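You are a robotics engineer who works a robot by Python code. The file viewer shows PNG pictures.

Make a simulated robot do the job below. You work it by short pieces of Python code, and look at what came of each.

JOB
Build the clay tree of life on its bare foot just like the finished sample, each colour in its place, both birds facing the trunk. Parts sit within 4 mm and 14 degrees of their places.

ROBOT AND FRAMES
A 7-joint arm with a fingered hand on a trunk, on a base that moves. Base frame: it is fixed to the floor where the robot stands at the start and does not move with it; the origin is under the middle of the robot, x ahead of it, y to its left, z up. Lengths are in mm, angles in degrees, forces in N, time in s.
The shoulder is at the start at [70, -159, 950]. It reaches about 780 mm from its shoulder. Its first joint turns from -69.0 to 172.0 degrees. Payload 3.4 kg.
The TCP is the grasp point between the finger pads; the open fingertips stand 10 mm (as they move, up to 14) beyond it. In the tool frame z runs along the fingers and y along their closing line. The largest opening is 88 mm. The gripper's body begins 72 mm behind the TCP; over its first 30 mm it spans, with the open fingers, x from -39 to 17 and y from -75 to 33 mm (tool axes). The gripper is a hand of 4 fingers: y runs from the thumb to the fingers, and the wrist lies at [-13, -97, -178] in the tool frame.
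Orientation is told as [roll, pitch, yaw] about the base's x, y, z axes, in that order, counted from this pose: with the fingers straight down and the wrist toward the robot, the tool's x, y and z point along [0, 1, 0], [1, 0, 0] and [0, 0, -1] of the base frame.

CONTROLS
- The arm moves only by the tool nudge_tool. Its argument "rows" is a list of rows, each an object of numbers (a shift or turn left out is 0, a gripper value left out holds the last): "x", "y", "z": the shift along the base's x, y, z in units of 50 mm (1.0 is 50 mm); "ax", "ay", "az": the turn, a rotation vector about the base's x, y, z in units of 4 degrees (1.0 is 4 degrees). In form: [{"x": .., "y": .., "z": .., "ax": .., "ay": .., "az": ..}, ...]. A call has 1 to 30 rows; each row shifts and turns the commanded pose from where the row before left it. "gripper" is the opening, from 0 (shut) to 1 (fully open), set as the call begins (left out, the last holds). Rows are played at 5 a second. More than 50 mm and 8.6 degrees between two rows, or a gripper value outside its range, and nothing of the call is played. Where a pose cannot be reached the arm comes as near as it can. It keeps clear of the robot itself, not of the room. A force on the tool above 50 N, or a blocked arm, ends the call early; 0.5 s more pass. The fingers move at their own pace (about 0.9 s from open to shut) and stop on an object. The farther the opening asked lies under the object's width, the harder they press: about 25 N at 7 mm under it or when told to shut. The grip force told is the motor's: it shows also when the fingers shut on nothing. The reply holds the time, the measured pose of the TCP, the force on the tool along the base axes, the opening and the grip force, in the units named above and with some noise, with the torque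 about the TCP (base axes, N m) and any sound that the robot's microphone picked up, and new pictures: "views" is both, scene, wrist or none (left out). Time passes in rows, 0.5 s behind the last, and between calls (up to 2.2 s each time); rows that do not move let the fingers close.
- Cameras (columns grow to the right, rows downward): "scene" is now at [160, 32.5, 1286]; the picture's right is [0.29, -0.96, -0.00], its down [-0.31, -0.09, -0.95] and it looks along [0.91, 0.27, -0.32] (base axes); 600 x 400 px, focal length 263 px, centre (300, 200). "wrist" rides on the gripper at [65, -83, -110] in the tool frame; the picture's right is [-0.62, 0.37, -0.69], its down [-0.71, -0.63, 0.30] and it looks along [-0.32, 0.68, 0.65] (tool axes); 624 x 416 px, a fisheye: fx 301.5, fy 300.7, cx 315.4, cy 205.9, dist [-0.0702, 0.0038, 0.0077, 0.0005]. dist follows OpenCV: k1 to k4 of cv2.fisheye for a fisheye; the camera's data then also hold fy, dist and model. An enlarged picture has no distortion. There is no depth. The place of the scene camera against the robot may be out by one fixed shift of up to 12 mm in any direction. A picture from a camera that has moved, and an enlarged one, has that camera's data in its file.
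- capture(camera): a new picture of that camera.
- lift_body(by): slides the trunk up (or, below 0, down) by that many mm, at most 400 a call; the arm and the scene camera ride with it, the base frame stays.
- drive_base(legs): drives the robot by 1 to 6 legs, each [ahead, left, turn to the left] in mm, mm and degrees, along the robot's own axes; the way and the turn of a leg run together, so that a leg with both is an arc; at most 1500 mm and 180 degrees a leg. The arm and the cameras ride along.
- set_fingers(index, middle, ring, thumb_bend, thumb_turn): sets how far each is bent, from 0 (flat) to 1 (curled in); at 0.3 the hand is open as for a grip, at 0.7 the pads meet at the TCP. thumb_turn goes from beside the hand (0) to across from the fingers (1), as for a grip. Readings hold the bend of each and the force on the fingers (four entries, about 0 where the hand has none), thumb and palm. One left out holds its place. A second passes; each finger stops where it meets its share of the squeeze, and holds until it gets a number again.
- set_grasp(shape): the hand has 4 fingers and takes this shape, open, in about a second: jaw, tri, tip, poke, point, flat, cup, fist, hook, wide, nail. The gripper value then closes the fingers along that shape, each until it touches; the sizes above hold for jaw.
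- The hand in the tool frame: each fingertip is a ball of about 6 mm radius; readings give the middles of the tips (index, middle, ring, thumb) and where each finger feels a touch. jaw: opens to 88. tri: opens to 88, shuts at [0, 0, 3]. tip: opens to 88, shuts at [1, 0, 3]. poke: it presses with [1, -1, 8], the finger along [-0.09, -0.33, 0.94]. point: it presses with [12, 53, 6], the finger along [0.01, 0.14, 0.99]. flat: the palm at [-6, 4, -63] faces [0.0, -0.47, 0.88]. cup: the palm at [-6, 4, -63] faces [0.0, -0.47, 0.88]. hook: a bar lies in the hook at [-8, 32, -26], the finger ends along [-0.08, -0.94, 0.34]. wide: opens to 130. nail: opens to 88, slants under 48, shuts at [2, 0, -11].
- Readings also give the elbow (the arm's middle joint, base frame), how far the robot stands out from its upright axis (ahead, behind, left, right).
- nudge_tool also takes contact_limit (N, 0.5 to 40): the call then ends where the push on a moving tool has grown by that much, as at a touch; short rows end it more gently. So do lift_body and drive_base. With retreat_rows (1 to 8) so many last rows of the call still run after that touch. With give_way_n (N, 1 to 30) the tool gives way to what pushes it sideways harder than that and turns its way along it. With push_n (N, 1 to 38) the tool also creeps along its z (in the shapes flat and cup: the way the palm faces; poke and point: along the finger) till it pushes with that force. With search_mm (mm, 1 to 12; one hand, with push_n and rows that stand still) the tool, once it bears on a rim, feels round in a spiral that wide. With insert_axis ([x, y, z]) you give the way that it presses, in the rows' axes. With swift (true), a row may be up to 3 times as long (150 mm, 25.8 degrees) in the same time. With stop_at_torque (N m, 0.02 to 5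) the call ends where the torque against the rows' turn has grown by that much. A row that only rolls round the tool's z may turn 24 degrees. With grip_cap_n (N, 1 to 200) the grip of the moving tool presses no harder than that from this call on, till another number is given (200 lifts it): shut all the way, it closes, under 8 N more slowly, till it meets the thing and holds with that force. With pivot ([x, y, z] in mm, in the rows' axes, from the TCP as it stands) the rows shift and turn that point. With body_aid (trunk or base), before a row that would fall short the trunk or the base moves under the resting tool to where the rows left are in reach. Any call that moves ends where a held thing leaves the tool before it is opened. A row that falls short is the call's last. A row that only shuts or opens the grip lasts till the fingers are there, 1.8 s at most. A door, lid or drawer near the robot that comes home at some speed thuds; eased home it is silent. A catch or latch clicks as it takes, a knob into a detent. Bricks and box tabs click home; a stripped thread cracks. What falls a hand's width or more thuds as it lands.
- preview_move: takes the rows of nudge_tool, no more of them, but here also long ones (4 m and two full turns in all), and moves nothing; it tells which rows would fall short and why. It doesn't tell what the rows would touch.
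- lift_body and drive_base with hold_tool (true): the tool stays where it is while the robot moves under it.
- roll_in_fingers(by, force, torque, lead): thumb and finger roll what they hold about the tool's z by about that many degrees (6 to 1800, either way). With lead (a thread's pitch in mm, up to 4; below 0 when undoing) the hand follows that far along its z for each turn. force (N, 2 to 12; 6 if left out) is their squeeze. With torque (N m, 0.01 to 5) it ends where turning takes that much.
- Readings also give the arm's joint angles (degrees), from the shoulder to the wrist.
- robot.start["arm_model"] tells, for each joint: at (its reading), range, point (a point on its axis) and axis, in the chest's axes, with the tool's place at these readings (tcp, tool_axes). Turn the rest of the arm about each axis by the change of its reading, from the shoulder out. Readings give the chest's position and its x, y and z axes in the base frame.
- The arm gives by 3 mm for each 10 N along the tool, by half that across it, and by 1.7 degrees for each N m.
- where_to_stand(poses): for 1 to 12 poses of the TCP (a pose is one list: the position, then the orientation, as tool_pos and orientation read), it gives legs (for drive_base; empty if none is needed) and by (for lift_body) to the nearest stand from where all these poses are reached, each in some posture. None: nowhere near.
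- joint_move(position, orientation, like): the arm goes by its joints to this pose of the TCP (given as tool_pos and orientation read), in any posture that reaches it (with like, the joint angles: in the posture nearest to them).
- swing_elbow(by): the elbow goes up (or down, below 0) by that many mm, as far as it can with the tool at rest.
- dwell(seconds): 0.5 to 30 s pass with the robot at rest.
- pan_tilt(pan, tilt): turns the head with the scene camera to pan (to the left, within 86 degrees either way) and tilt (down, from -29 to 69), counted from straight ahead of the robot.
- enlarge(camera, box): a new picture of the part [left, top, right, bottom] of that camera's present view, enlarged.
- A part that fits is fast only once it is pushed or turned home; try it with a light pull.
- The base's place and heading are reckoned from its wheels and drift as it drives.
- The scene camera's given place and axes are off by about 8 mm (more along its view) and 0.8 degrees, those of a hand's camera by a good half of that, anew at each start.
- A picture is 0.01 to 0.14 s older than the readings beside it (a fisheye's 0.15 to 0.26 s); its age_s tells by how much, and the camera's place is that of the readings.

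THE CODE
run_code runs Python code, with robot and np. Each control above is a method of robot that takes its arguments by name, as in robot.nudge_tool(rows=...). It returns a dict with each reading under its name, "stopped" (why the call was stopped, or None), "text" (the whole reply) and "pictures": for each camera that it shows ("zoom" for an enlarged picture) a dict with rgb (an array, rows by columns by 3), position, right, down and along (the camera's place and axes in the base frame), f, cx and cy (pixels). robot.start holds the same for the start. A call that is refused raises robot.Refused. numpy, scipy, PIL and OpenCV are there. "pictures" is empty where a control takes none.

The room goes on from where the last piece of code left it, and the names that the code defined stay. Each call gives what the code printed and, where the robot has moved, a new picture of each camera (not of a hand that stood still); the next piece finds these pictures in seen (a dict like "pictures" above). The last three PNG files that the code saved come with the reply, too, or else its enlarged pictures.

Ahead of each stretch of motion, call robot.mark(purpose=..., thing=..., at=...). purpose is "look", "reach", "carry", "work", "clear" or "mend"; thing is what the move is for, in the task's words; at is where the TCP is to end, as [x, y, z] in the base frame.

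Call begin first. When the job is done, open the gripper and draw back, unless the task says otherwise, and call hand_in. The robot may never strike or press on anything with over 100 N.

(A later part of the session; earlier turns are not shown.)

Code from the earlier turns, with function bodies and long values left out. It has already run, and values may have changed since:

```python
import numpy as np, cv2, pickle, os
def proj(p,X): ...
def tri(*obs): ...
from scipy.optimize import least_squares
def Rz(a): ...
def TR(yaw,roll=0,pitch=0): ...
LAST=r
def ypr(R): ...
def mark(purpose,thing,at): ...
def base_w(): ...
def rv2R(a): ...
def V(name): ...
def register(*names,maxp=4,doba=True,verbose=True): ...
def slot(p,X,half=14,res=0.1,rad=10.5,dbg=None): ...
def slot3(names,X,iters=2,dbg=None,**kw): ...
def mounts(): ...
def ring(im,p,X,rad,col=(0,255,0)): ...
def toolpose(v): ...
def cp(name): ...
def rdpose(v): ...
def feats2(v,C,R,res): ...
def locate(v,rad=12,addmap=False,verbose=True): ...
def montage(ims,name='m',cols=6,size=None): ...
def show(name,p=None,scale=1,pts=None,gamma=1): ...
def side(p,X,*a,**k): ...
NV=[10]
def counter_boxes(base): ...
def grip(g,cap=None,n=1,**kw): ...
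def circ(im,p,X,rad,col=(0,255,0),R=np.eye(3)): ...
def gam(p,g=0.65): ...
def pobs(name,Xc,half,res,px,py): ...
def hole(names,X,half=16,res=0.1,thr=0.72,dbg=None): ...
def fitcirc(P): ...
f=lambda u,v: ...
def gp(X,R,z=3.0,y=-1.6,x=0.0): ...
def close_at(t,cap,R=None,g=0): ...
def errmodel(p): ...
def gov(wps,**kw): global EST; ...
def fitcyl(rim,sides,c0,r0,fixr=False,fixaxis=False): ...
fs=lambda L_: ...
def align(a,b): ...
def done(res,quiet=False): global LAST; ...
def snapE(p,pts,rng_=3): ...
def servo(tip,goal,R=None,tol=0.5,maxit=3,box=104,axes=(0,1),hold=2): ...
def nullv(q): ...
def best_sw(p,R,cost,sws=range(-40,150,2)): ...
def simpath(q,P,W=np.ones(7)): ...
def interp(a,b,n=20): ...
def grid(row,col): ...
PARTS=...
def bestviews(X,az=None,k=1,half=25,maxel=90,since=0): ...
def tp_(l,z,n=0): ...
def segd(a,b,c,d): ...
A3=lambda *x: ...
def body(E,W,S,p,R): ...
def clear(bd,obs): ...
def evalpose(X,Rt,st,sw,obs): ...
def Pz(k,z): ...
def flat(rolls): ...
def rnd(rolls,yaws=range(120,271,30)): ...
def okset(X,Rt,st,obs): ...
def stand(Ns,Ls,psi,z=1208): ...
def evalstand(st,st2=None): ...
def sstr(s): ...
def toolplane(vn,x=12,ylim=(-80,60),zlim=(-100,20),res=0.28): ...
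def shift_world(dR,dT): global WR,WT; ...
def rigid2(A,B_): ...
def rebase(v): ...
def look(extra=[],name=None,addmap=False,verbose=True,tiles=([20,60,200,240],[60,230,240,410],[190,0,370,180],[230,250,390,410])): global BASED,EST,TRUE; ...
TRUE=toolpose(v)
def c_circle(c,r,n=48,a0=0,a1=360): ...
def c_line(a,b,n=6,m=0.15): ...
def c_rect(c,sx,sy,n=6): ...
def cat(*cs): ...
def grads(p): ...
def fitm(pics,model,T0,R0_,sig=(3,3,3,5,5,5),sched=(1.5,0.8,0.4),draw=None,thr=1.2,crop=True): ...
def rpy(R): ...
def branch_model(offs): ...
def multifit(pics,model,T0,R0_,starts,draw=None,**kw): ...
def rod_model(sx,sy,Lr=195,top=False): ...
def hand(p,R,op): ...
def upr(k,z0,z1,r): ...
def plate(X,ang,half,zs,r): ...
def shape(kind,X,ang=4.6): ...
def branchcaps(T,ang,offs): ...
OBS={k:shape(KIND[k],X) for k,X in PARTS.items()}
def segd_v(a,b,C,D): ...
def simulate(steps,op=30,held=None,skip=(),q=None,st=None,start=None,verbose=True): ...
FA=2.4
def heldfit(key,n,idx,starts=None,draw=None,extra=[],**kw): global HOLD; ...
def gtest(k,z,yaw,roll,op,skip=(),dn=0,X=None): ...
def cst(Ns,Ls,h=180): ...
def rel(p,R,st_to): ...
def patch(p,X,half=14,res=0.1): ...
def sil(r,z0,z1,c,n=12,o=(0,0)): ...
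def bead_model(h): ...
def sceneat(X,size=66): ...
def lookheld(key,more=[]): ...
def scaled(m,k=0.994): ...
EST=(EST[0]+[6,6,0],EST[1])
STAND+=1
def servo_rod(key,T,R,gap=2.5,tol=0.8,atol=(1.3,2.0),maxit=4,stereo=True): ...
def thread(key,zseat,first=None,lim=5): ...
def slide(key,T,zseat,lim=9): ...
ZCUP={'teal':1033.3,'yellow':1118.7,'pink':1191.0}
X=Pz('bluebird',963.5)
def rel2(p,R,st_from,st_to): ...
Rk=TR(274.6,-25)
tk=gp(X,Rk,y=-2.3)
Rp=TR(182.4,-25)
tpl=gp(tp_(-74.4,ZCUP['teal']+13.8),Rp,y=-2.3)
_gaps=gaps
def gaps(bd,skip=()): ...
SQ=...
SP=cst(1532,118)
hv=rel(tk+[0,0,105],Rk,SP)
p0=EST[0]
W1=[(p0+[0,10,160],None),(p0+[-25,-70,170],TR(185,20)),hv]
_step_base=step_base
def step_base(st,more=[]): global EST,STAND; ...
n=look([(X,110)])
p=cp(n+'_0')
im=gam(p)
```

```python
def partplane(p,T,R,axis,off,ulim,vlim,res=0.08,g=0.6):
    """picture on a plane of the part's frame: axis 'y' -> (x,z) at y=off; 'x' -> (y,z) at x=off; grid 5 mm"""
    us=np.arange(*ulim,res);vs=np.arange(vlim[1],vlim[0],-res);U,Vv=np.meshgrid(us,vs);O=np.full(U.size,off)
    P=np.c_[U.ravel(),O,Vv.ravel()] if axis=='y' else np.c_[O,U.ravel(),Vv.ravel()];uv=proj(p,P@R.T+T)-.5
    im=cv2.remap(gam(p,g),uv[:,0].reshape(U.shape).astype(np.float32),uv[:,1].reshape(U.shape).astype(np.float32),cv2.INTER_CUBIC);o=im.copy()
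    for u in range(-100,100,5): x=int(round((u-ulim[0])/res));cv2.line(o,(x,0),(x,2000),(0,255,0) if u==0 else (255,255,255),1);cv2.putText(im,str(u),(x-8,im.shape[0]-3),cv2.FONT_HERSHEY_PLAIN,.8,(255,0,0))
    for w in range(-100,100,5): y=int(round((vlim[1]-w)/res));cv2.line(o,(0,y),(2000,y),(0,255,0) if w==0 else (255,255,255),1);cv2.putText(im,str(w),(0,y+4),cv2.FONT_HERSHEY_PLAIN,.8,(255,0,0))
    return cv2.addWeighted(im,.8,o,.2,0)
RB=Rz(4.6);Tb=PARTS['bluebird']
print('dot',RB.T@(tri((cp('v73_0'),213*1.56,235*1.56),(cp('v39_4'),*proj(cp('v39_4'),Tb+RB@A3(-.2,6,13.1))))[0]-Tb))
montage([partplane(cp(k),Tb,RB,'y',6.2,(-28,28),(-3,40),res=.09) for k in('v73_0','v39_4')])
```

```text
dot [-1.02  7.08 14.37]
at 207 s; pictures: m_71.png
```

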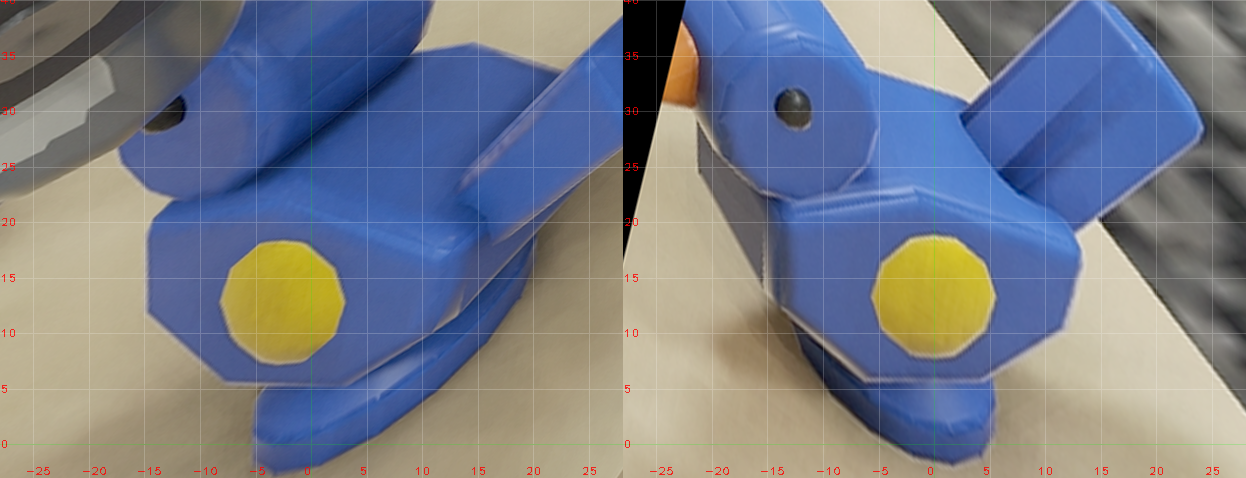

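```python
import inspect
print(tk,ypr(Rk),TRUE[0],ypr(TRUE[1]),NV)
v=V('v73');print(len(v['pics']))
montage([gam(v['base']),gam(cp('v73_0'))],cols=2,size=520)
```

```text
[954.56 165.91 966.22] [-85.4 -25.    0. ] [ 956.62  166.17 1000.09] [-85.4  -25.12  -0.16] [73]
5
at 207 s; pictures: m_72.png
```

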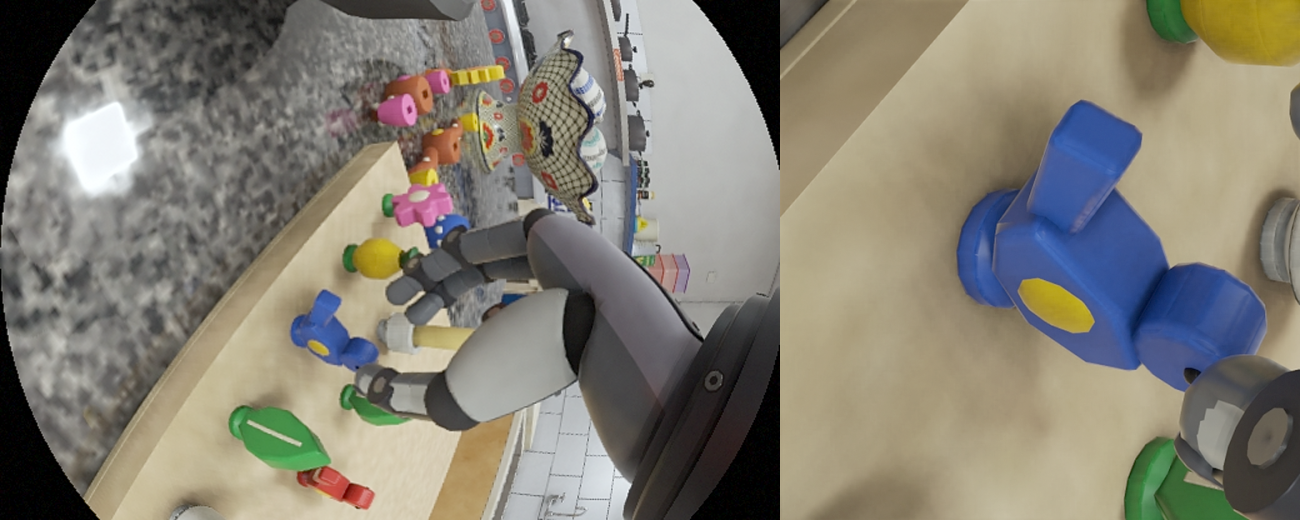

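```python
mark('reach','blue bird',tk)
r=gov([(tk+[0,0,22],Rk),(tk,Rk)],step=10,blend=0,ease=True,contact_limit=4,hold=2)
n=look([(Pz('bluebird',962),104)])
print(TRUE[0]-tk,r['stopped'],LAST['fingertips'])
p=cp(n+'_0');im=gam(p,.7);circ(im,p,Pz('bluebird',953.7),8);
montage([gam(V(n)['base']),im],cols=2,size=520)
```

```text
t209.2 W [954.1 166.6 962.7] [-85.4 -25.    0.3] F [-0.1  0.2  0. ] op 30.4 gf 0.1 q [88, 36, 73, 44, -34, -59, -114] sw 74 cz 1211.1  
v74 n 878 tool [954.64 165.86 967.34] [-85.39 -24.98   0.27] true-read [ 0.5 -0.7  4.6]
[ 0.09 -0.05  1.12] None [[7.9, 20.5, 2.5], [-6.2, 21.5, 2.9], [-21.0, -5.5, -46.1], [-1.2, -20.5, 2.4]]
at 209 s; pictures: scene, wrist, m_73.png
```

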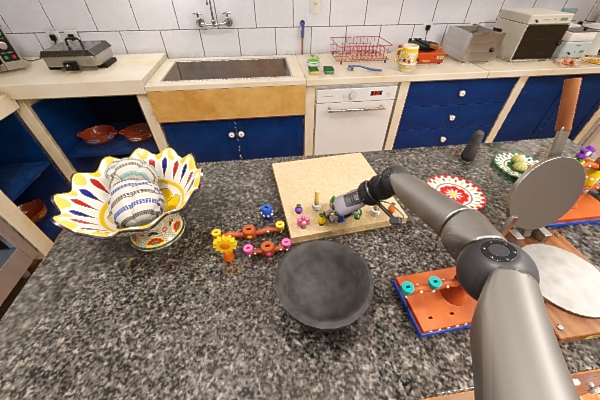

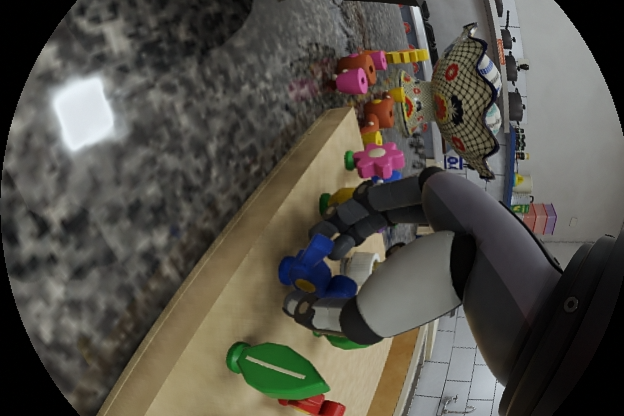

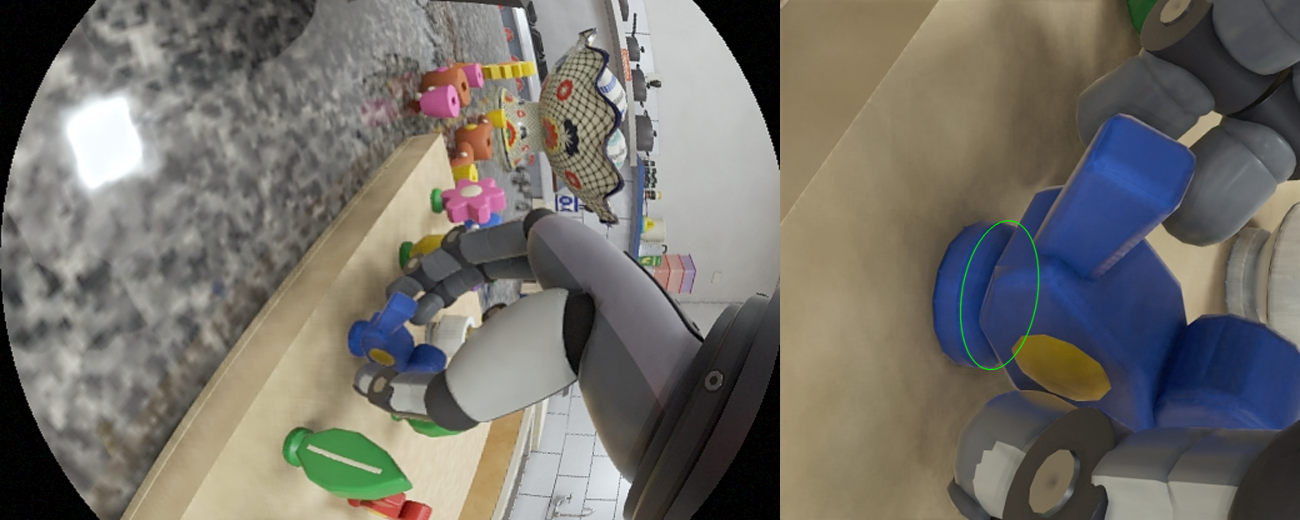

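```python
r=grip(0,10)
n=look([(Pz('bluebird',962),104)])
p=cp(n+'_0');im2=gam(p,.7);circ(im2,p,Pz('bluebird',953.7),8);circ(im2,p,Pz('bluebird',949.7),8,(255,0,0))
montage([im,im2],cols=2,size=520)
```

```text
t210.9 W [954.2 166.7 962.7] [-85.3 -24.9   0.4] F [-0.2  0.1  0. ] op 10.2 gf 10.4 q [88, 36, 73, 44, -34, -59, -114] sw 74 cz 1211.1  
   tips [[6.7, 7.4, 2.9], [-6.7, 8.6, 2.9], [-20.6, -4.7, -47.5], [-0.5, -14.3, 1.4]] ff [2.4, 3.5, 0.0, 0.1, 5.8, 0.0] tq [-0.04, 0.0, 0.03]
v75 n 861 tool [954.74 165.6  967.46] [-85.39 -24.97   0.26] true-read [ 0.6 -1.1  4.8]
at 211 s; pictures: scene, wrist, m_74.png
```

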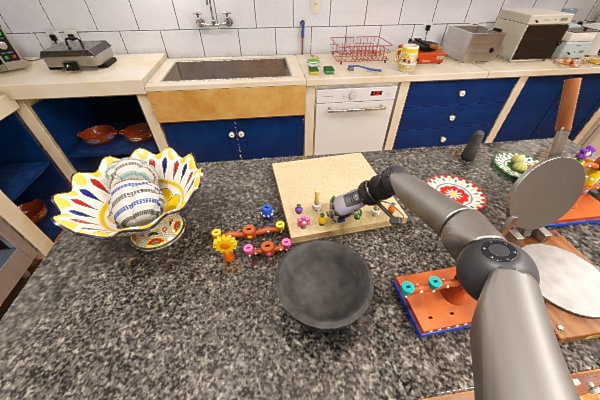

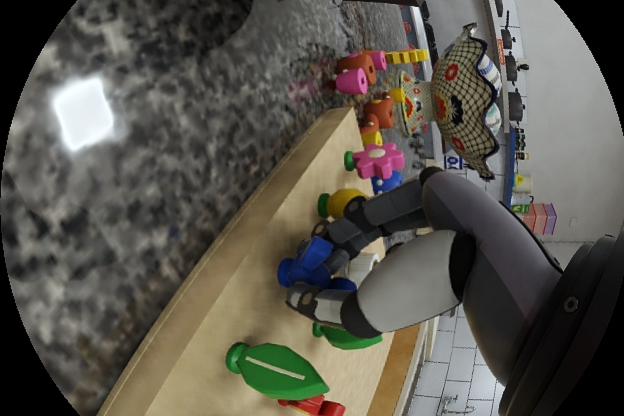

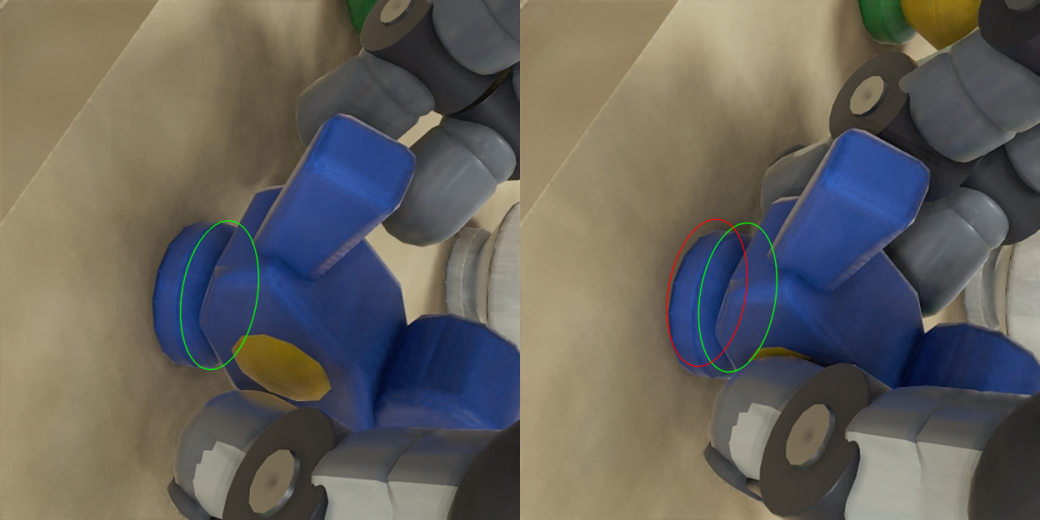

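```python
HB=(TRUE[1].T@(Pz('bluebird',949.7)+[0,1,0]-TRUE[0]),TRUE[1].T@Rz(4.6));HOLD=HB
mark('carry','blue bird',tpl)
p0=EST[0].copy()
r=gov([(p0+[0,0.3,16],Rk),(p0+[0,0.3,50],Rk)],step=10,blend=0,ease=True,hold=2)
T=EST[0]+EST[1]@HOLD[0]
n=look([(T+[0,0,6],104),(Pz('bluebird',949.7),70)])
T=TRUE[0]+TRUE[1]@HOLD[0];print(T,LAST['finger forces'])
p=cp(n+'_0');im2=gam(p,.7);circ(im2,p,T+[0,0,4],8);circ(im2,p,T,8,(255,0,0))
montage([im2,gam(cp(n+'_1'))],cols=2,size=620)
```

```text
t212.8 W [ 953.5  165.9 1012.5] [-85.3 -25.1  -0.3] F [-0.   0.5 -0.4] op 9.8 gf 9.9 q [94, 38, 71, 47, -35, -61, -110] sw 75 cz 1211.1  
v76 n 1342 tool [ 955.12  166.75 1015.14] [-85.39 -25.02  -0.27] true-read [1.7 0.8 2.6]
[953.49 170.09 997.34] [4.4, 4.7, 0.0, 0.0, 9.1, 0.1]
at 213 s; pictures: scene, wrist, m_75.png
```

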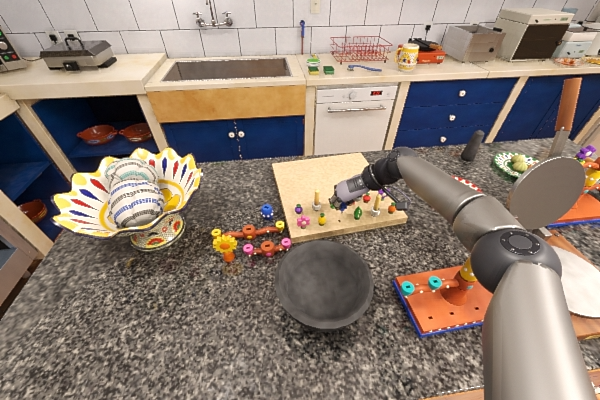

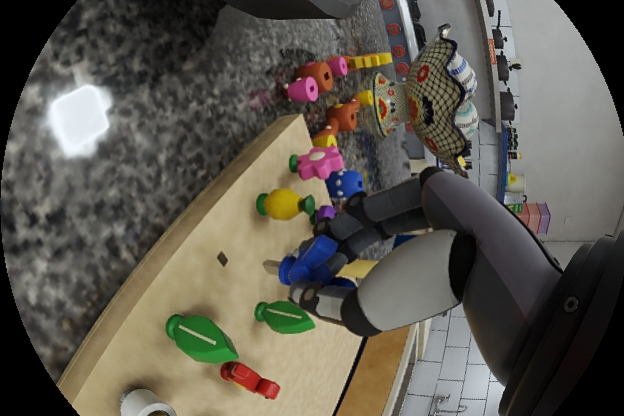

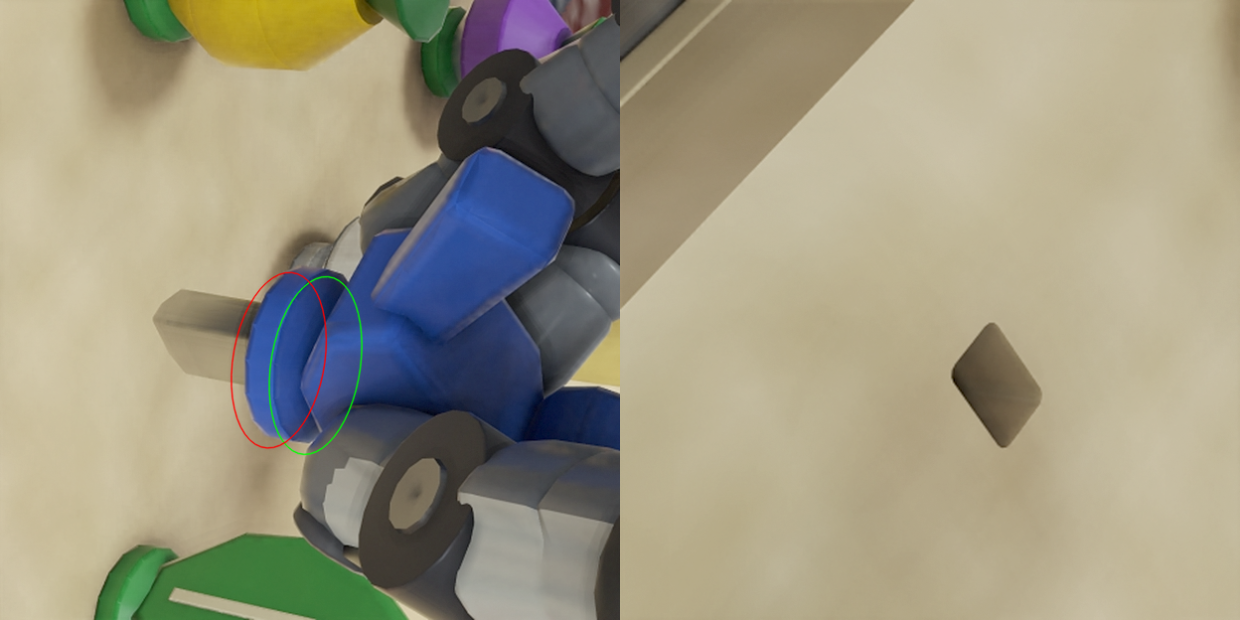

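```python
print(slot(cp('v76_1'),Pz('bluebird',949.7)))
sp=sceneat(T+[0,0,5],40)
p=cp('v76_0')
R=Rz(4.6)
print(R.T@(p['position']-T),R.T@(sp['position']-T))
montage([partplane(p,T,R,'y',2.3,(-20,25),(-20,25)),partplane(p,T,R,'x',4,(-20,25),(-20,25)),gam(sp)],cols=3,size=560)
```

```text
(array([952.98, 168.29, 949.7 ]), np.float64(4.626595041495733), array([9.43, 5.94]))
[109.41  77.22  83.61] [ 477.91 -227.89  510.11]
at 213 s; pictures: m_76.png
```

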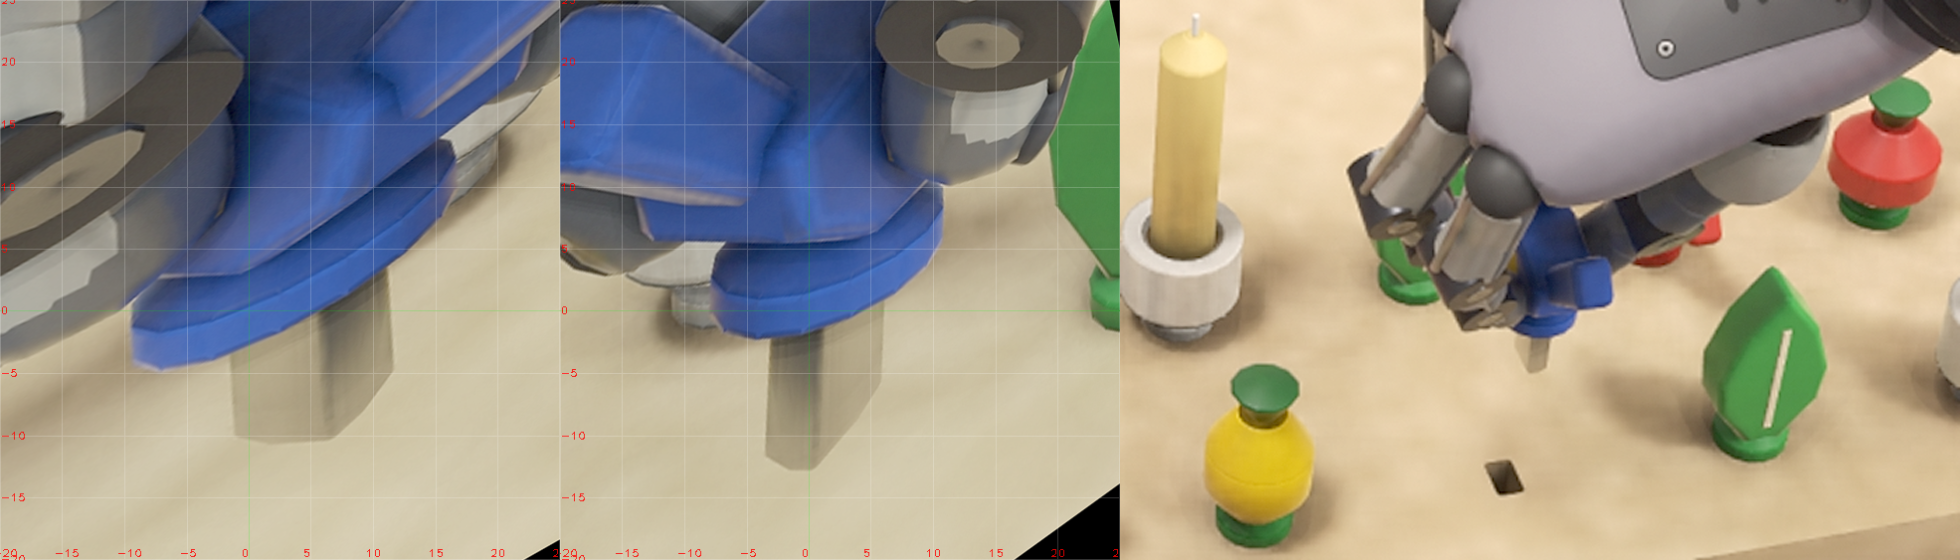

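```python
def crop(p,x0,y0,x1,y1,k=4,g=0.8,step=10,stretch=True):
    im=gam(p,g)[y0:y1,x0:x1].astype(np.float32)
    if stretch: lo,hi=np.percentile(im,[0.5,99.5]);im=np.clip((im-lo)/(hi-lo)*255,0,255)
    im=cv2.resize(im.astype(np.uint8),None,fx=k,fy=k,interpolation=cv2.INTER_CUBIC);o=im.copy()
    for x in range((x0//step+1)*step,x1,step):
        cv2.line(o,(int((x-x0)*k),0),(int((x-x0)*k),5000),(255,255,255),1)
        if x%(2*step)==0: cv2.putText(im,str(x),(int((x-x0)*k)-12,12),cv2.FONT_HERSHEY_PLAIN,.9,(255,0,0))
    for y in range((y0//step+1)*step,y1,step):
        cv2.line(o,(0,int((y-y0)*k)),(5000,int((y-y0)*k)),(255,255,255),1)
        if y%(2*step)==0: cv2.putText(im,str(y),(0,int((y-y0)*k)+4),cv2.FONT_HERSHEY_PLAIN,.9,(255,0,0))
    return cv2.addWeighted(im,.85,o,.15,0)
print(p['rgb'].shape,sp['rgb'].shape,proj(p,T),proj(sp,T))
u,w=proj(p,T).astype(int);a=crop(p,u-130,w-90,u+70,w+90,4)
u,w=proj(sp,T).astype(int);b=crop(sp,u-45,w-50,u+55,w+40,8)
montage([a,b],cols=2)
```

```text
(624, 624, 3) (400, 600, 3) [282.84 361.81] [297.96 224.93]
at 213 s; pictures: m_77.png
```

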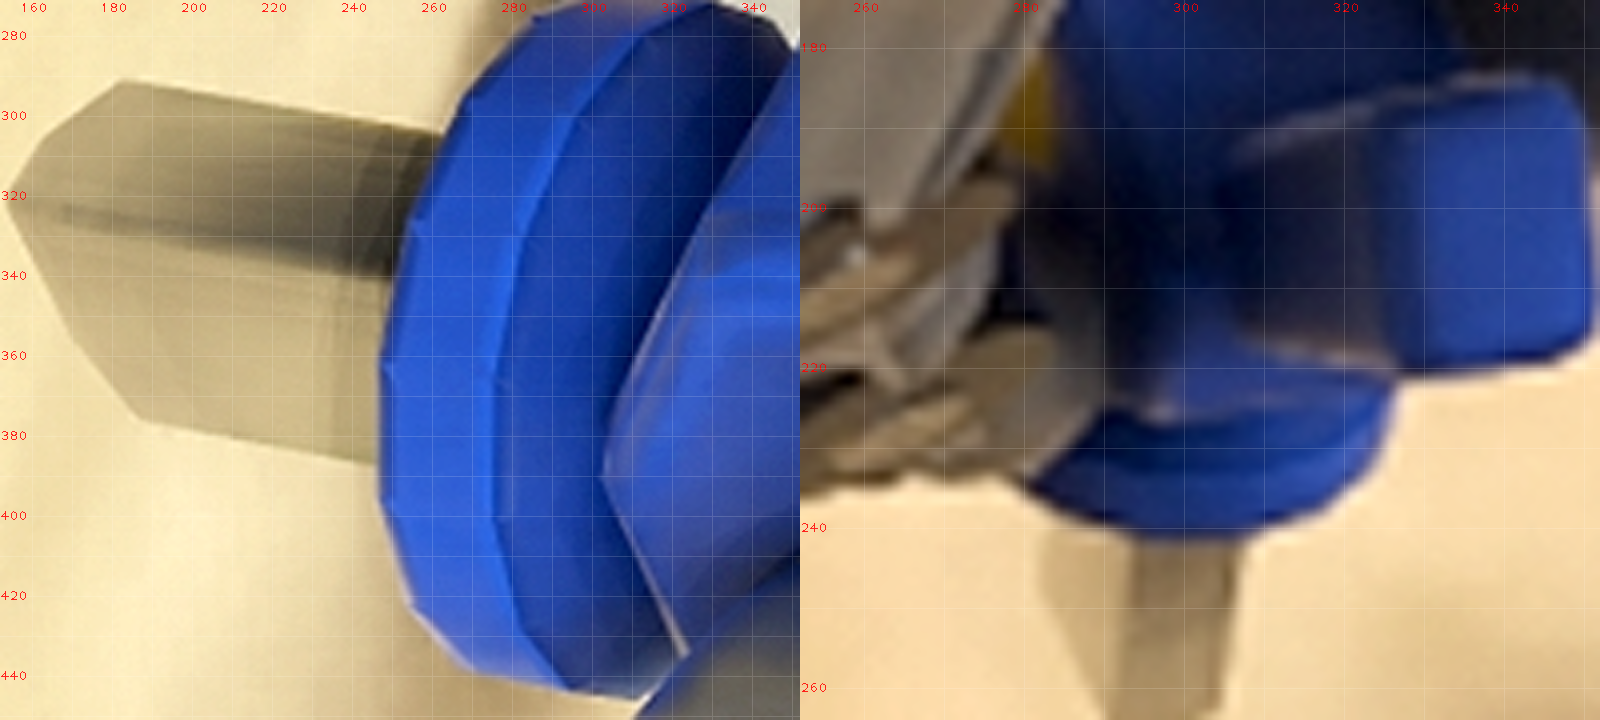

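```python
def fitp(pics,model,T0,R0_,prm,psig,sig=(3,3,3,5,5,5),sched=(1.5,0.8,0.4),thr=0.5):
    """as fitm, with shape parameters: model(c,prm)"""
    pics=[dict(p) for p in pics];prm=np.array(prm,float);x=np.zeros(6+len(prm));T0=np.array(T0,float);sg=np.r_[sig,psig].astype(float)
    for sr in sched:
        T=T0+x[:3];R=rv2R(x[3:6])@R0_;D=[]
        for p in pics:
            c=R.T@(p['position']-T);P,Tn=model(c,prm+x[6:])
            Pw=P@R.T+T;uv=proj(p,Pw);uv2=proj(p,Pw+0.1*Tn@R.T);t=uv2-uv;t/=np.linalg.norm(t,axis=1)[:,None]+1e-12;nn=np.c_[-t[:,1],t[:,0]]
            dv=Pw-p['position'];dv/=np.linalg.norm(dv,axis=1)[:,None];m3=np.cross(dv,Tn@R.T);m3/=np.linalg.norm(m3,axis=1)[:,None]+1e-12
            sc=np.abs(((proj(p,Pw+0.1*m3)-uv)*nn).sum(1))*10;ss=np.linspace(-sr,sr,41)
            U=(uv[:,0:1]+ss[None]*sc[:,None]*nn[:,0:1]-.5).astype(np.float32);Vv=(uv[:,1:2]+ss[None]*sc[:,None]*nn[:,1:2]-.5).astype(np.float32)
            gx,gy=[cv2.remap(g,U,Vv,cv2.INTER_CUBIC) for g in grads(p)]
            gn=np.linalg.norm(gx*nn[:,0,None,None]+gy*nn[:,1,None,None],axis=2);gt=np.linalg.norm(gx*t[:,0,None,None]+gy*t[:,1,None,None],axis=2)
            s_=(gn-gt)*(1-0.4*(ss/sr)**2);k=s_.argmax(1);good=(s_.max(1)>thr)&(k>0)&(k<40)
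            D.append((p,c,good,(uv+ss[k][:,None]*sc[:,None]*nn)[good],nn[good],sc[good]))
        def f(x):
            R=rv2R(x[3:6])@R0_;return np.concatenate([((np.atleast_2d(proj(p,model(c,prm+x[6:])[0][g]@R.T+T0+x[:3]))-e)*nn).sum(1)/np.minimum(sc,8)/(0.08+sr*0.1) for p,c,g,e,nn,sc in D if g.any()]+[x/sg*0.5])
        s=least_squares(f,x,loss='cauchy');x=s.x
    res=s.fun[:-len(x)];return T0+x[:3],rv2R(x[3:6])@R0_,prm+x[6:],dict(n=len(res),inl=round(float((np.abs(res)<1.5).mean()),2))
TABP=np.array([7.8,4.3,12,2,0.8,8.0,3.0])
def tabm(c,prm=None,collar=True):
    a,b,Lt,ch,d,rc,hc=TABP if prm is None else prm
    sx,sy=np.sign(c[0]),np.sign(c[1]);az=np.degrees(np.arctan2(c[1],c[0]));el=c[2]/np.hypot(c[0],c[1]);z0=-np.clip(7.5*el+.5,1,7.5)
    A,Bb=a/2,b/2;zs=-(Lt-ch);o=[]
    for x,y in [(sx*A,-sy*Bb),(-sx*A,sy*Bb)]:
        o+=[c_line([x,y,z0],[x,y,zs],10,.05),c_line([x,y,zs],[x-np.sign(x)*d,y-np.sign(y)*d,-Lt],3,.25)]
    o+=[c_line([sx*(A-d),-(Bb-d),-Lt],[sx*(A-d),Bb-d,-Lt],5),c_line([-(A-d),sy*(Bb-d),-Lt],[A-d,sy*(Bb-d),-Lt],8)]
    if collar: o+=[c_circle([0,0,0],rc,24,az-80,az+86),c_circle([0,0,hc],rc,24,az-80,az+86),sil(rc,.6,hc-.6,c,3)]
    return cat(*o)
def drawm(p,model,T,R,half=18,size=500,g=.75):
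    P,_=model(R.T@(p['position']-T));uv=proj(p,P@R.T+T);c=(uv.max(0)+uv.min(0))/2;h=max(np.ptp(uv,axis=0).max()/2*1.3+8,20);k=size/(2*h)
    o=cv2.warpAffine(gam(p,g),np.array([[k,0,size/2-k*(c[0]-.5)],[0,k,size/2-k*(c[1]-.5)]]),(size,size),flags=cv2.INTER_CUBIC)
    for u,w in (uv-c)*k+size/2: cv2.circle(o,(int(round(u)),int(round(w))),1,(0,255,0),-1)
    return o
best=None
for dx,dy,ry in [(0,0,0),(0,-1,0),(-1,-1,0),(1,-1,-4),(0,-1,-6),(0,0,-6),(-1,0,4)]:
    T1,R1,pr,i_=fitp([p,sp],tabm,T+[dx,dy,0.7],Rz(4.6)@rv2R(A3(0,ry,0)),TABP,(.5,.5,2,1,.5,.3,.5),sched=(2.5,1.8,1.2,.7,.4))
    print(T1,rpy(R1),pr.round(2),i_)
    if best is None or i_['n']*i_['inl']>best[0]: best=(i_['n']*i_['inl'],T1,R1,pr)
_,T1,R1,pr=best
montage([drawm(q,lambda c:tabm(c,pr),T1,R1) for q in (p,sp)],cols=2)
```

```text
[954.41 169.75 998.61] [-1.27 -1.85  2.14] [ 6.78  4.54 15.05  2.94  1.85  7.48  0.  ] {'n': 177, 'inl': 0.85}
[954.4  169.75 998.59] [-1.26 -1.94  2.3 ] [ 6.82  4.51 14.94  2.88  1.77  7.47  0.01] {'n': 177, 'inl': 0.86}
[954.41 169.81 998.73] [-1.51 -1.96  2.12] [ 6.77  4.55 15.16  2.97  1.84  7.56  2.89] {'n': 173, 'inl': 0.8}
[954.4  169.75 998.6 ] [-1.3  -1.92  2.2 ] [ 6.8   4.53 15.    2.91  1.82  7.47  0.  ] {'n': 177, 'inl': 0.86}
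[954.39 169.8  998.7 ] [-1.47 -2.05  2.09] [ 6.77  4.55 15.13  2.97  1.84  7.55  2.88] {'n': 173, 'inl': 0.8}
[954.4  169.8  998.72] [-1.49 -2.    2.07] [ 6.75  4.56 15.15  2.97  1.85  7.56  2.89] {'n': 173, 'inl': 0.81}
[954.41 169.77 998.64] [-1.33 -1.65  3.8 ] [ 7.54  4.1  13.3   0.45  0.35  7.49  0.  ] {'n': 176, 'inl': 0.8}
at 213 s; pictures: m_78.png
```

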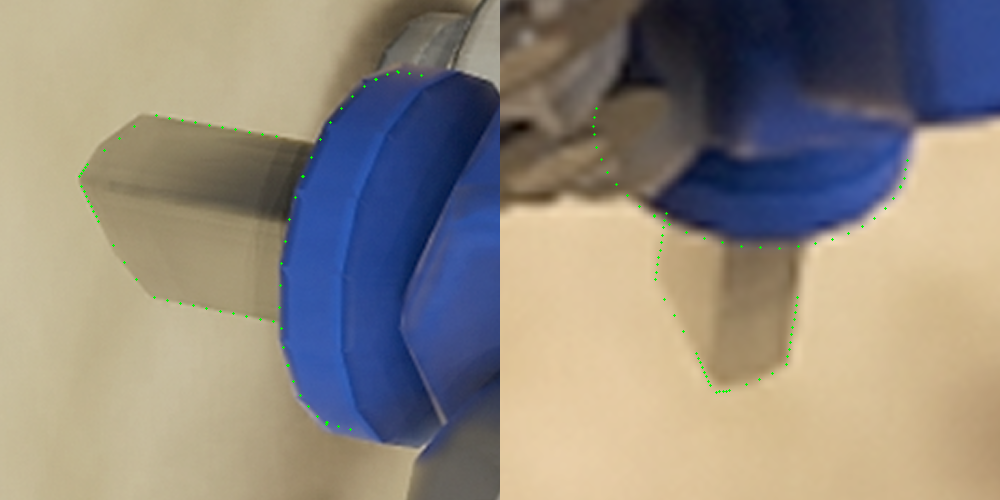

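```python
TABP=np.array([6.8,4.55,15.0,2.95,1.83,7.55,2.9])
T1,R1,i_=fitm([p,sp],tabm,T1,Rz(4.6),sig=(3,3,3,3,3,1.5),sched=(1.2,.7,.4),thr=.5);print(T1,rpy(R1),i_)
HOLD=(TRUE[1].T@(T1-TRUE[0]),TRUE[1].T@R1);print(HOLD[0])
print(list(OBS.keys()))
OBS.pop('bluebird',None)
def held_caps(kind,ang=0):
    return [(HOLD[0]+HOLD[1]@a,HOLD[0]+HOLD[1]@b,r_) for a,b,r_ in shape(kind,A3(0,0,0),ang)+[(A3(0,0,0),A3(0,0,-12),4)]]
def toolfor(X,Rpart):
    Rt=Rpart@HOLD[1].T;return np.array(X,float)-Rt@HOLD[0],Rt
CUP=tp_(-74.4,ZCUP['teal']);RP=Rz(FA+0.9-90)
th,Rt=toolfor(CUP+[0,0,15+22],RP);print(th,ypr(Rt),base_w(),SQ)
W2=[(EST[0]+[0,0,25],EST[1]),rel(th+[0,-25,20],Rt,SQ)];print(W2[1][0])
s=simulate(W2+[('base',SQ),(th,Rt)],op=14,held=held_caps('bird'))
s=simulate([(th-[0,0,37],Rt)],op=30,q=s['q'],st=s['st'],start=s['start'])
```

```text
[954.36 169.76 998.62] [-1.27 -2.25  2.32] {'n': 173, 'inl': 0.8, 'd': array([-0.04,  0.01,  0.03, -1.13, -2.32, -2.31])}
[ 6.51 -3.14 15.17]
['orange', 'holder1', 'leaf1', 'bluebird', 'yfruit', 'pinkfl', 'purplefl', 'redfruit', 'redbird', 'leaf2', 'holder2', 'pfruit', 'pressdisc', 'lever', 'bowl', 'rod', 'stub', 'molc', 'ybead', 'bbead', 'yellow', 'pink', 'sun', 'teal']
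[1208.14  288.33 1086.71] [-174.4   -27.22    1.09] [1605.07  -40.47 -180.36] [np.float64(1759.9), np.float64(-8.599999999999994), 180]
[1055.04  234.95 1106.71]
sim: joint margin (20, 1) Dmax 547 head 331 sw [75, 39, 39, 40] q [149, 38, 15, 106, -104, -41, 48] gaps {'teal': (17, 'held4'), 'ARM-rod': (39, 'fore')}
sim: joint margin (23, 1) Dmax 390 head 339 sw [39] q [144, 38, 14, 106, -112, -40, 56] gaps {'teal': (11, 'thumb1')}
at 213 s; pictures: none, as the robot has not moved
```

```python
mark('carry','blue bird',th-[0,0,37])
r=gov(W2,step=30,blend=20)
n=step_base(SQ)
r=gov([(th,Rt)],step=14,hold=2)
T=EST[0]+EST[1]@HOLD[0]
n=look([(T+[0,0,-2],104),(CUP,90)])
p=cp(n+'_0');T1,R1,i_=fitm([p],tabm,TRUE[0]+TRUE[1]@HOLD[0],TRUE[1]@HOLD[1],sig=(.5,.5,.5,1,1,1),sched=(1.2,.7,.4),thr=.5);print(T1,rpy(R1),i_)
dbg=[];print(slot(cp(n+'_1'),CUP,rad=7,dbg=dbg),CUP)
montage([drawm(p,tabm,T1,R1),gam(cp(n+'_1'))]+dbg,cols=3)
```

```text
t216.2 W [1054.9  234.9 1104.2] [-174.6  -26.9    1.5] F [0.7 0.1 0. ] op 9.5 gf 10.3 q [146, 41, 25, 105, -103, -51, 44] sw 49 cz 1211.0  
t218.0 W [1206.4  263.4 1105.7] [-174.2  -26.9    1.3] F [0.7 0.2 0.1] op 8.1 gf 9.6 q [146, 41, 25, 106, -103, -51, 44] sw 49 cz 1210.3  
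base [1757.1  -13.5 -180.2] wanted [1759.9   -8.6  180. ] [593.0, 256.0, 264.0, 415.0]
rebased [0.  5.3] base [1753.7  -17.1 -180.1]
v78 n 4268 tool [1202.82  259.5  1107.19] [-174.16  -26.96    1.48] true-read [0.  0.  1.5]
t219.4 W [1206.5  285.3 1084. ] [-174.1  -27.3    1.1] F [ 0.  -0.2 -0.4] op 8.1 gf 9.9 q [146, 45, 22, 106, -108, -48, 45] sw 49 cz 1210.9  
rebased [0.  2.2] base [1754.9  -15.  -180.1]
v79 n 4224 tool [1207.5   287.22 1088.66] [-174.2   -27.4     1.03] true-read [0.  0.  4.7]
[1213.59  287.04 1074.46] [ -0.24   3.55 -84.84] {'n': 92, 'inl': 0.88, 'd': array([ 2.78, -1.73,  2.21,  3.35,  0.43,  1.66])}
(array([1213.36,  289.12, 1033.3 ]), np.float64(93.67547966275819), array([8.98, 5.31])) [1211.47  289.82 1033.3 ]
at 219 s; pictures: scene, wrist, m_79.png
```

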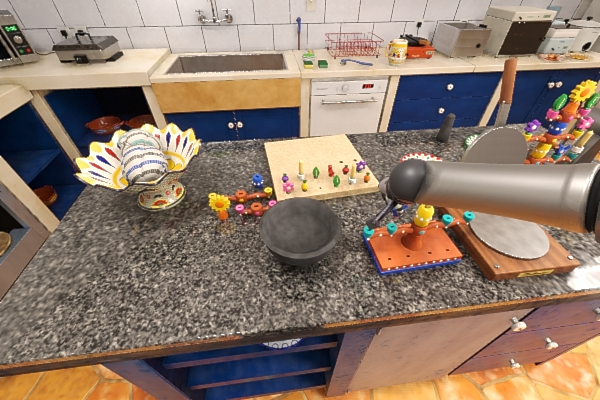

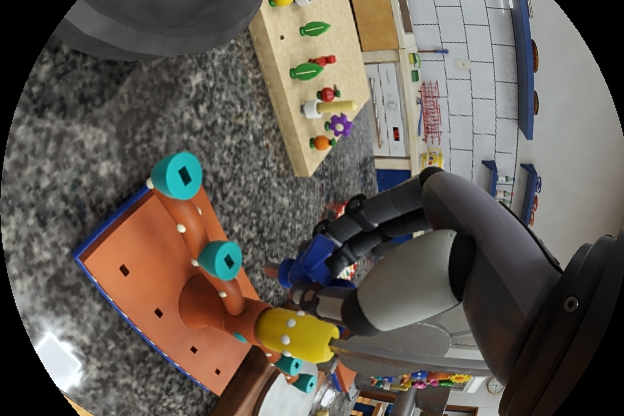

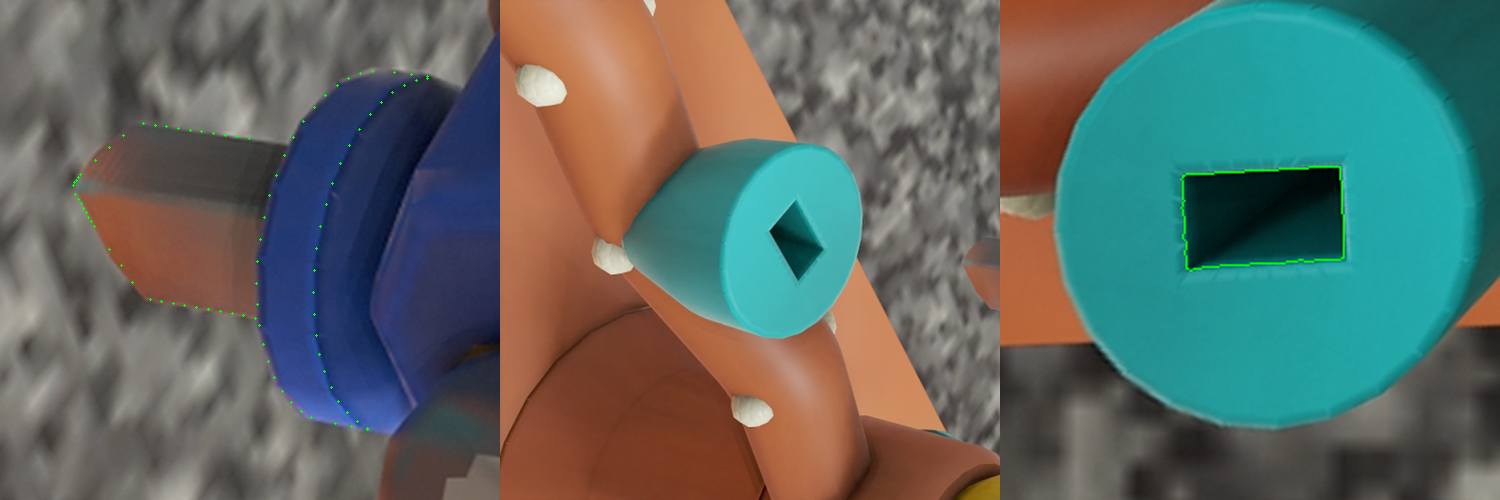

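```python
sp2=sceneat(CUP+[0,0,18],44)
dbg=[];print(slot(sp2,CUP,rad=7,dbg=dbg))
s1=slot(cp('v79_1'),CUP,rad=7);s2=slot(sp2,CUP,rad=7)
print(tri((cp('v79_1'),*proj(cp('v79_1'),s1[0])),(sp2,*proj(sp2,s2[0]))))
a=gam(cp('v76_0'));b=gam(cp('v79_0'))
print([ (q['f'],q['cx'],q['cy']) for q in (cp('v76_0'),cp('v79_0'))],LAST['fingertips'],V('v76')['read']['fingertips'],LAST['finger forces'])
montage([a,b,gam(sp2)],cols=3,size=560)
```

```text
(array([1213.39,  289.42, 1033.3 ]), np.float64(94.042008485434), array([9.06, 5.33]))
(array([1212.7 ,  289.92, 1032.42]), [0.0, 0.0])
[(1660.7, 453.9, -11.7), (1594.0, 563.1, -69.4)] [[7.5, 6.6, 3.8], [-8.2, 5.8, 2.4], [-20.7, -3.4, -55.4], [-0.3, -15.8, 2.3]] [[6.7, 7.4, 2.9], [-8.2, 7.1, 2.7], [-20.7, -3.4, -55.4], [0.1, -13.9, 1.8]] [3.9, 5.6, 0.0, 0.0, 9.4, 0.1]
at 219 s; pictures: m_80.png
```

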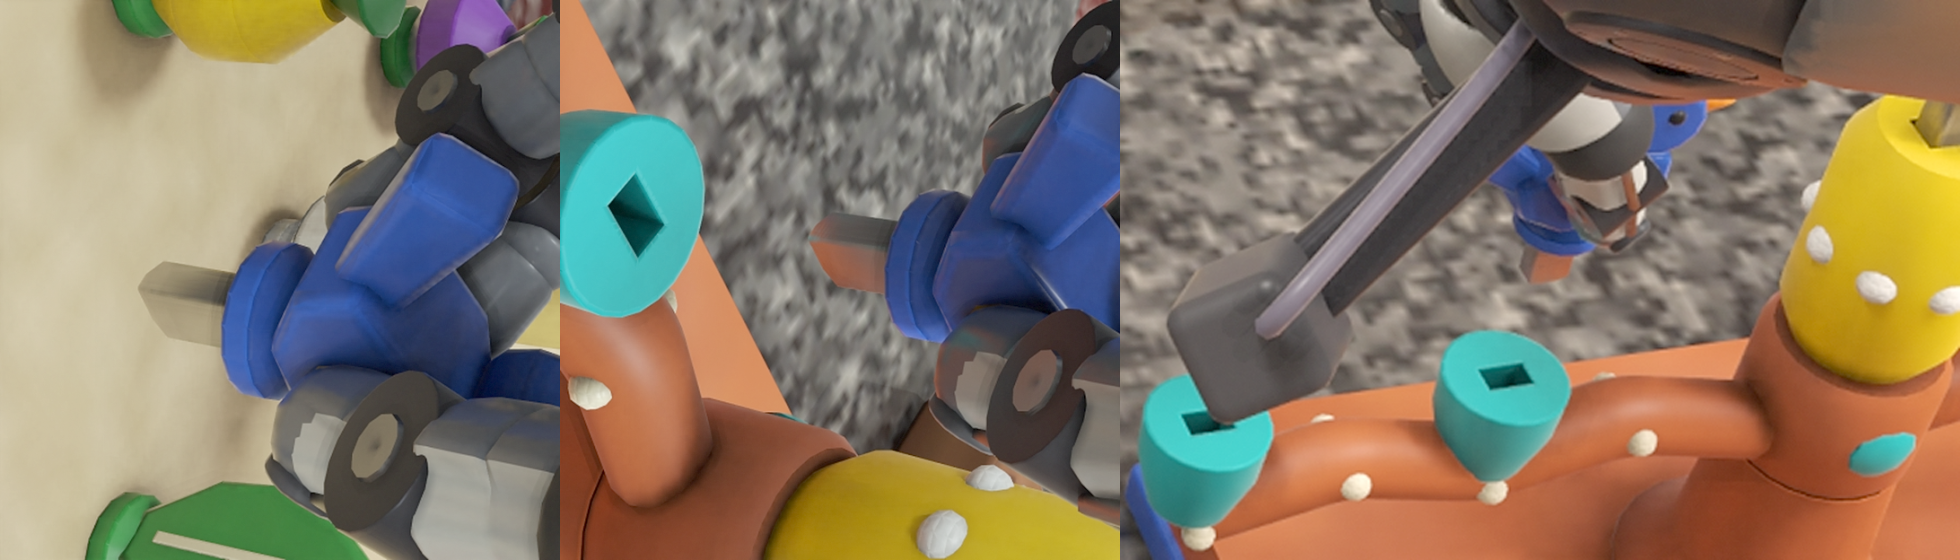

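```python
CUP=A3(1212.7,289.92,1032.42);RP=Rz(93.7-180)
p=cp('v79_0')
for st in [(0,0,0),(1,-1,1),(2,-1.5,2)]:
    T1,R1,pr,i_=fitp([p,sp2],tabm,TRUE[0]+TRUE[1]@(V and A3(6.51,-3.14,15.17))+st,TRUE[1]@HOLD[1],TABP,(.5,.5,1,.5,.5,.3,.1),sched=(2,1.2,.7,.4));print(T1,rpy(R1),pr.round(2),i_,TRUE[1].T@(T1-TRUE[0]))
montage([drawm(q,lambda c:tabm(c,pr),T1,R1) for q in (p,sp2)],cols=2)
```

```text
[1210.89  290.34 1071.94] [  0.43   2.77 -85.99] [ 7.41  4.23 14.26  1.97  0.97  7.85  2.85] {'n': 175, 'inl': 0.93} [ 5.27 -3.38 16.18]
[1210.89  290.34 1071.93] [  0.45   2.74 -85.98] [ 7.41  4.23 14.29  1.99  1.    7.85  2.85] {'n': 175, 'inl': 0.93} [ 5.28 -3.38 16.18]
[1210.9   290.34 1071.95] [  0.4    2.8  -85.98] [ 7.41  4.24 14.3   2.    0.99  7.84  2.85] {'n': 175, 'inl': 0.93} [ 5.28 -3.39 16.17]
at 219 s; pictures: m_81.png
```

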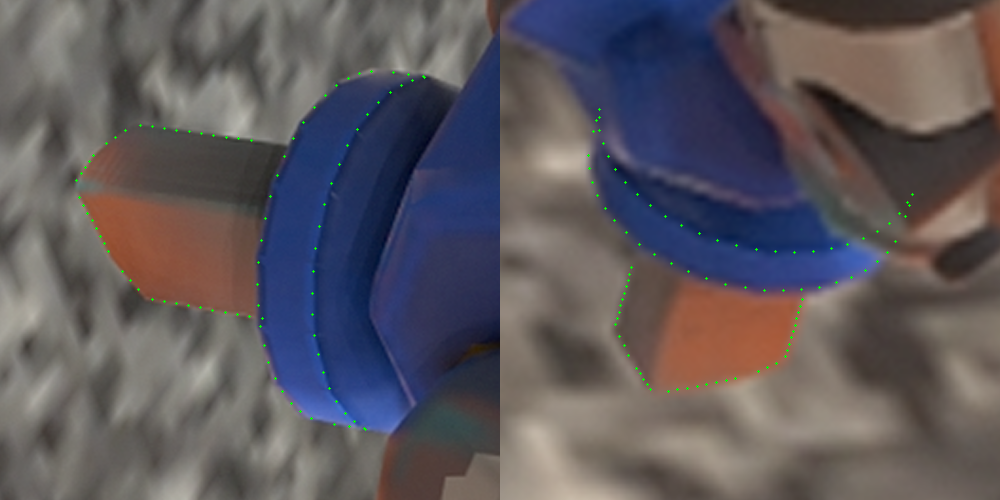

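```python
TABP=pr.copy();LT=14.3
HOLD=(TRUE[1].T@(T1-TRUE[0]),TRUE[1].T@R1)
def seetab(cup,stereo=True,more=[],model=None,sig=(1,1,1,3,3,3),sched=(1.8,1.2,.7,.4),wrist=True):
    global HOLD
    model=model or tabm
    T=EST[0]+EST[1]@HOLD[0];n=look([(T+[0,0,-3],100)]+more,verbose=False);pics=[cp(n+'_0')] if wrist else []
    if stereo: pics.append(sceneat(T+[0,0,-3],44))
    T0=TRUE[0]+TRUE[1]@HOLD[0];T,R,i_=fitm(pics,model,T0,TRUE[1]@HOLD[1],sig=sig,sched=sched,thr=.5)
    HOLD=(TRUE[1].T@(T-TRUE[0]),TRUE[1].T@R);tip=T-R@A3(0,0,LT)
    print(n,'collar-cup',(T-cup).round(2),'tip-cup',(tip-cup).round(2),'rpy',rpy(R),'moved',(T-T0).round(2),i_['n'],i_['inl'])
    return T,R,[drawm(q,model,T,R) for q in pics]
t,Rt=toolfor(CUP+[0,0,LT+3],RP)
r=gov([(t,Rt)],step=9,rstep=2,hold=2)
T,R,dr=seetab(CUP);montage(dr)
```

```text
t220.8 W [1208.5  290.4 1062.6] [-174.7  -24.4    0.4] F [-0.  -0.3 -0.6] op 8.1 gf 9.8 q [144, 47, 21, 107, -111, -45, 48] sw 50 cz 1210.9  
v81 collar-cup [ 1.15  0.41 16.8 ] tip-cup [1.14 0.35 2.5 ] rpy [ -0.03  -0.23 -87.32] moved [ 0.22 -0.27  0.21] 174 0.91
at 221 s; pictures: scene, wrist, m_82.png
```

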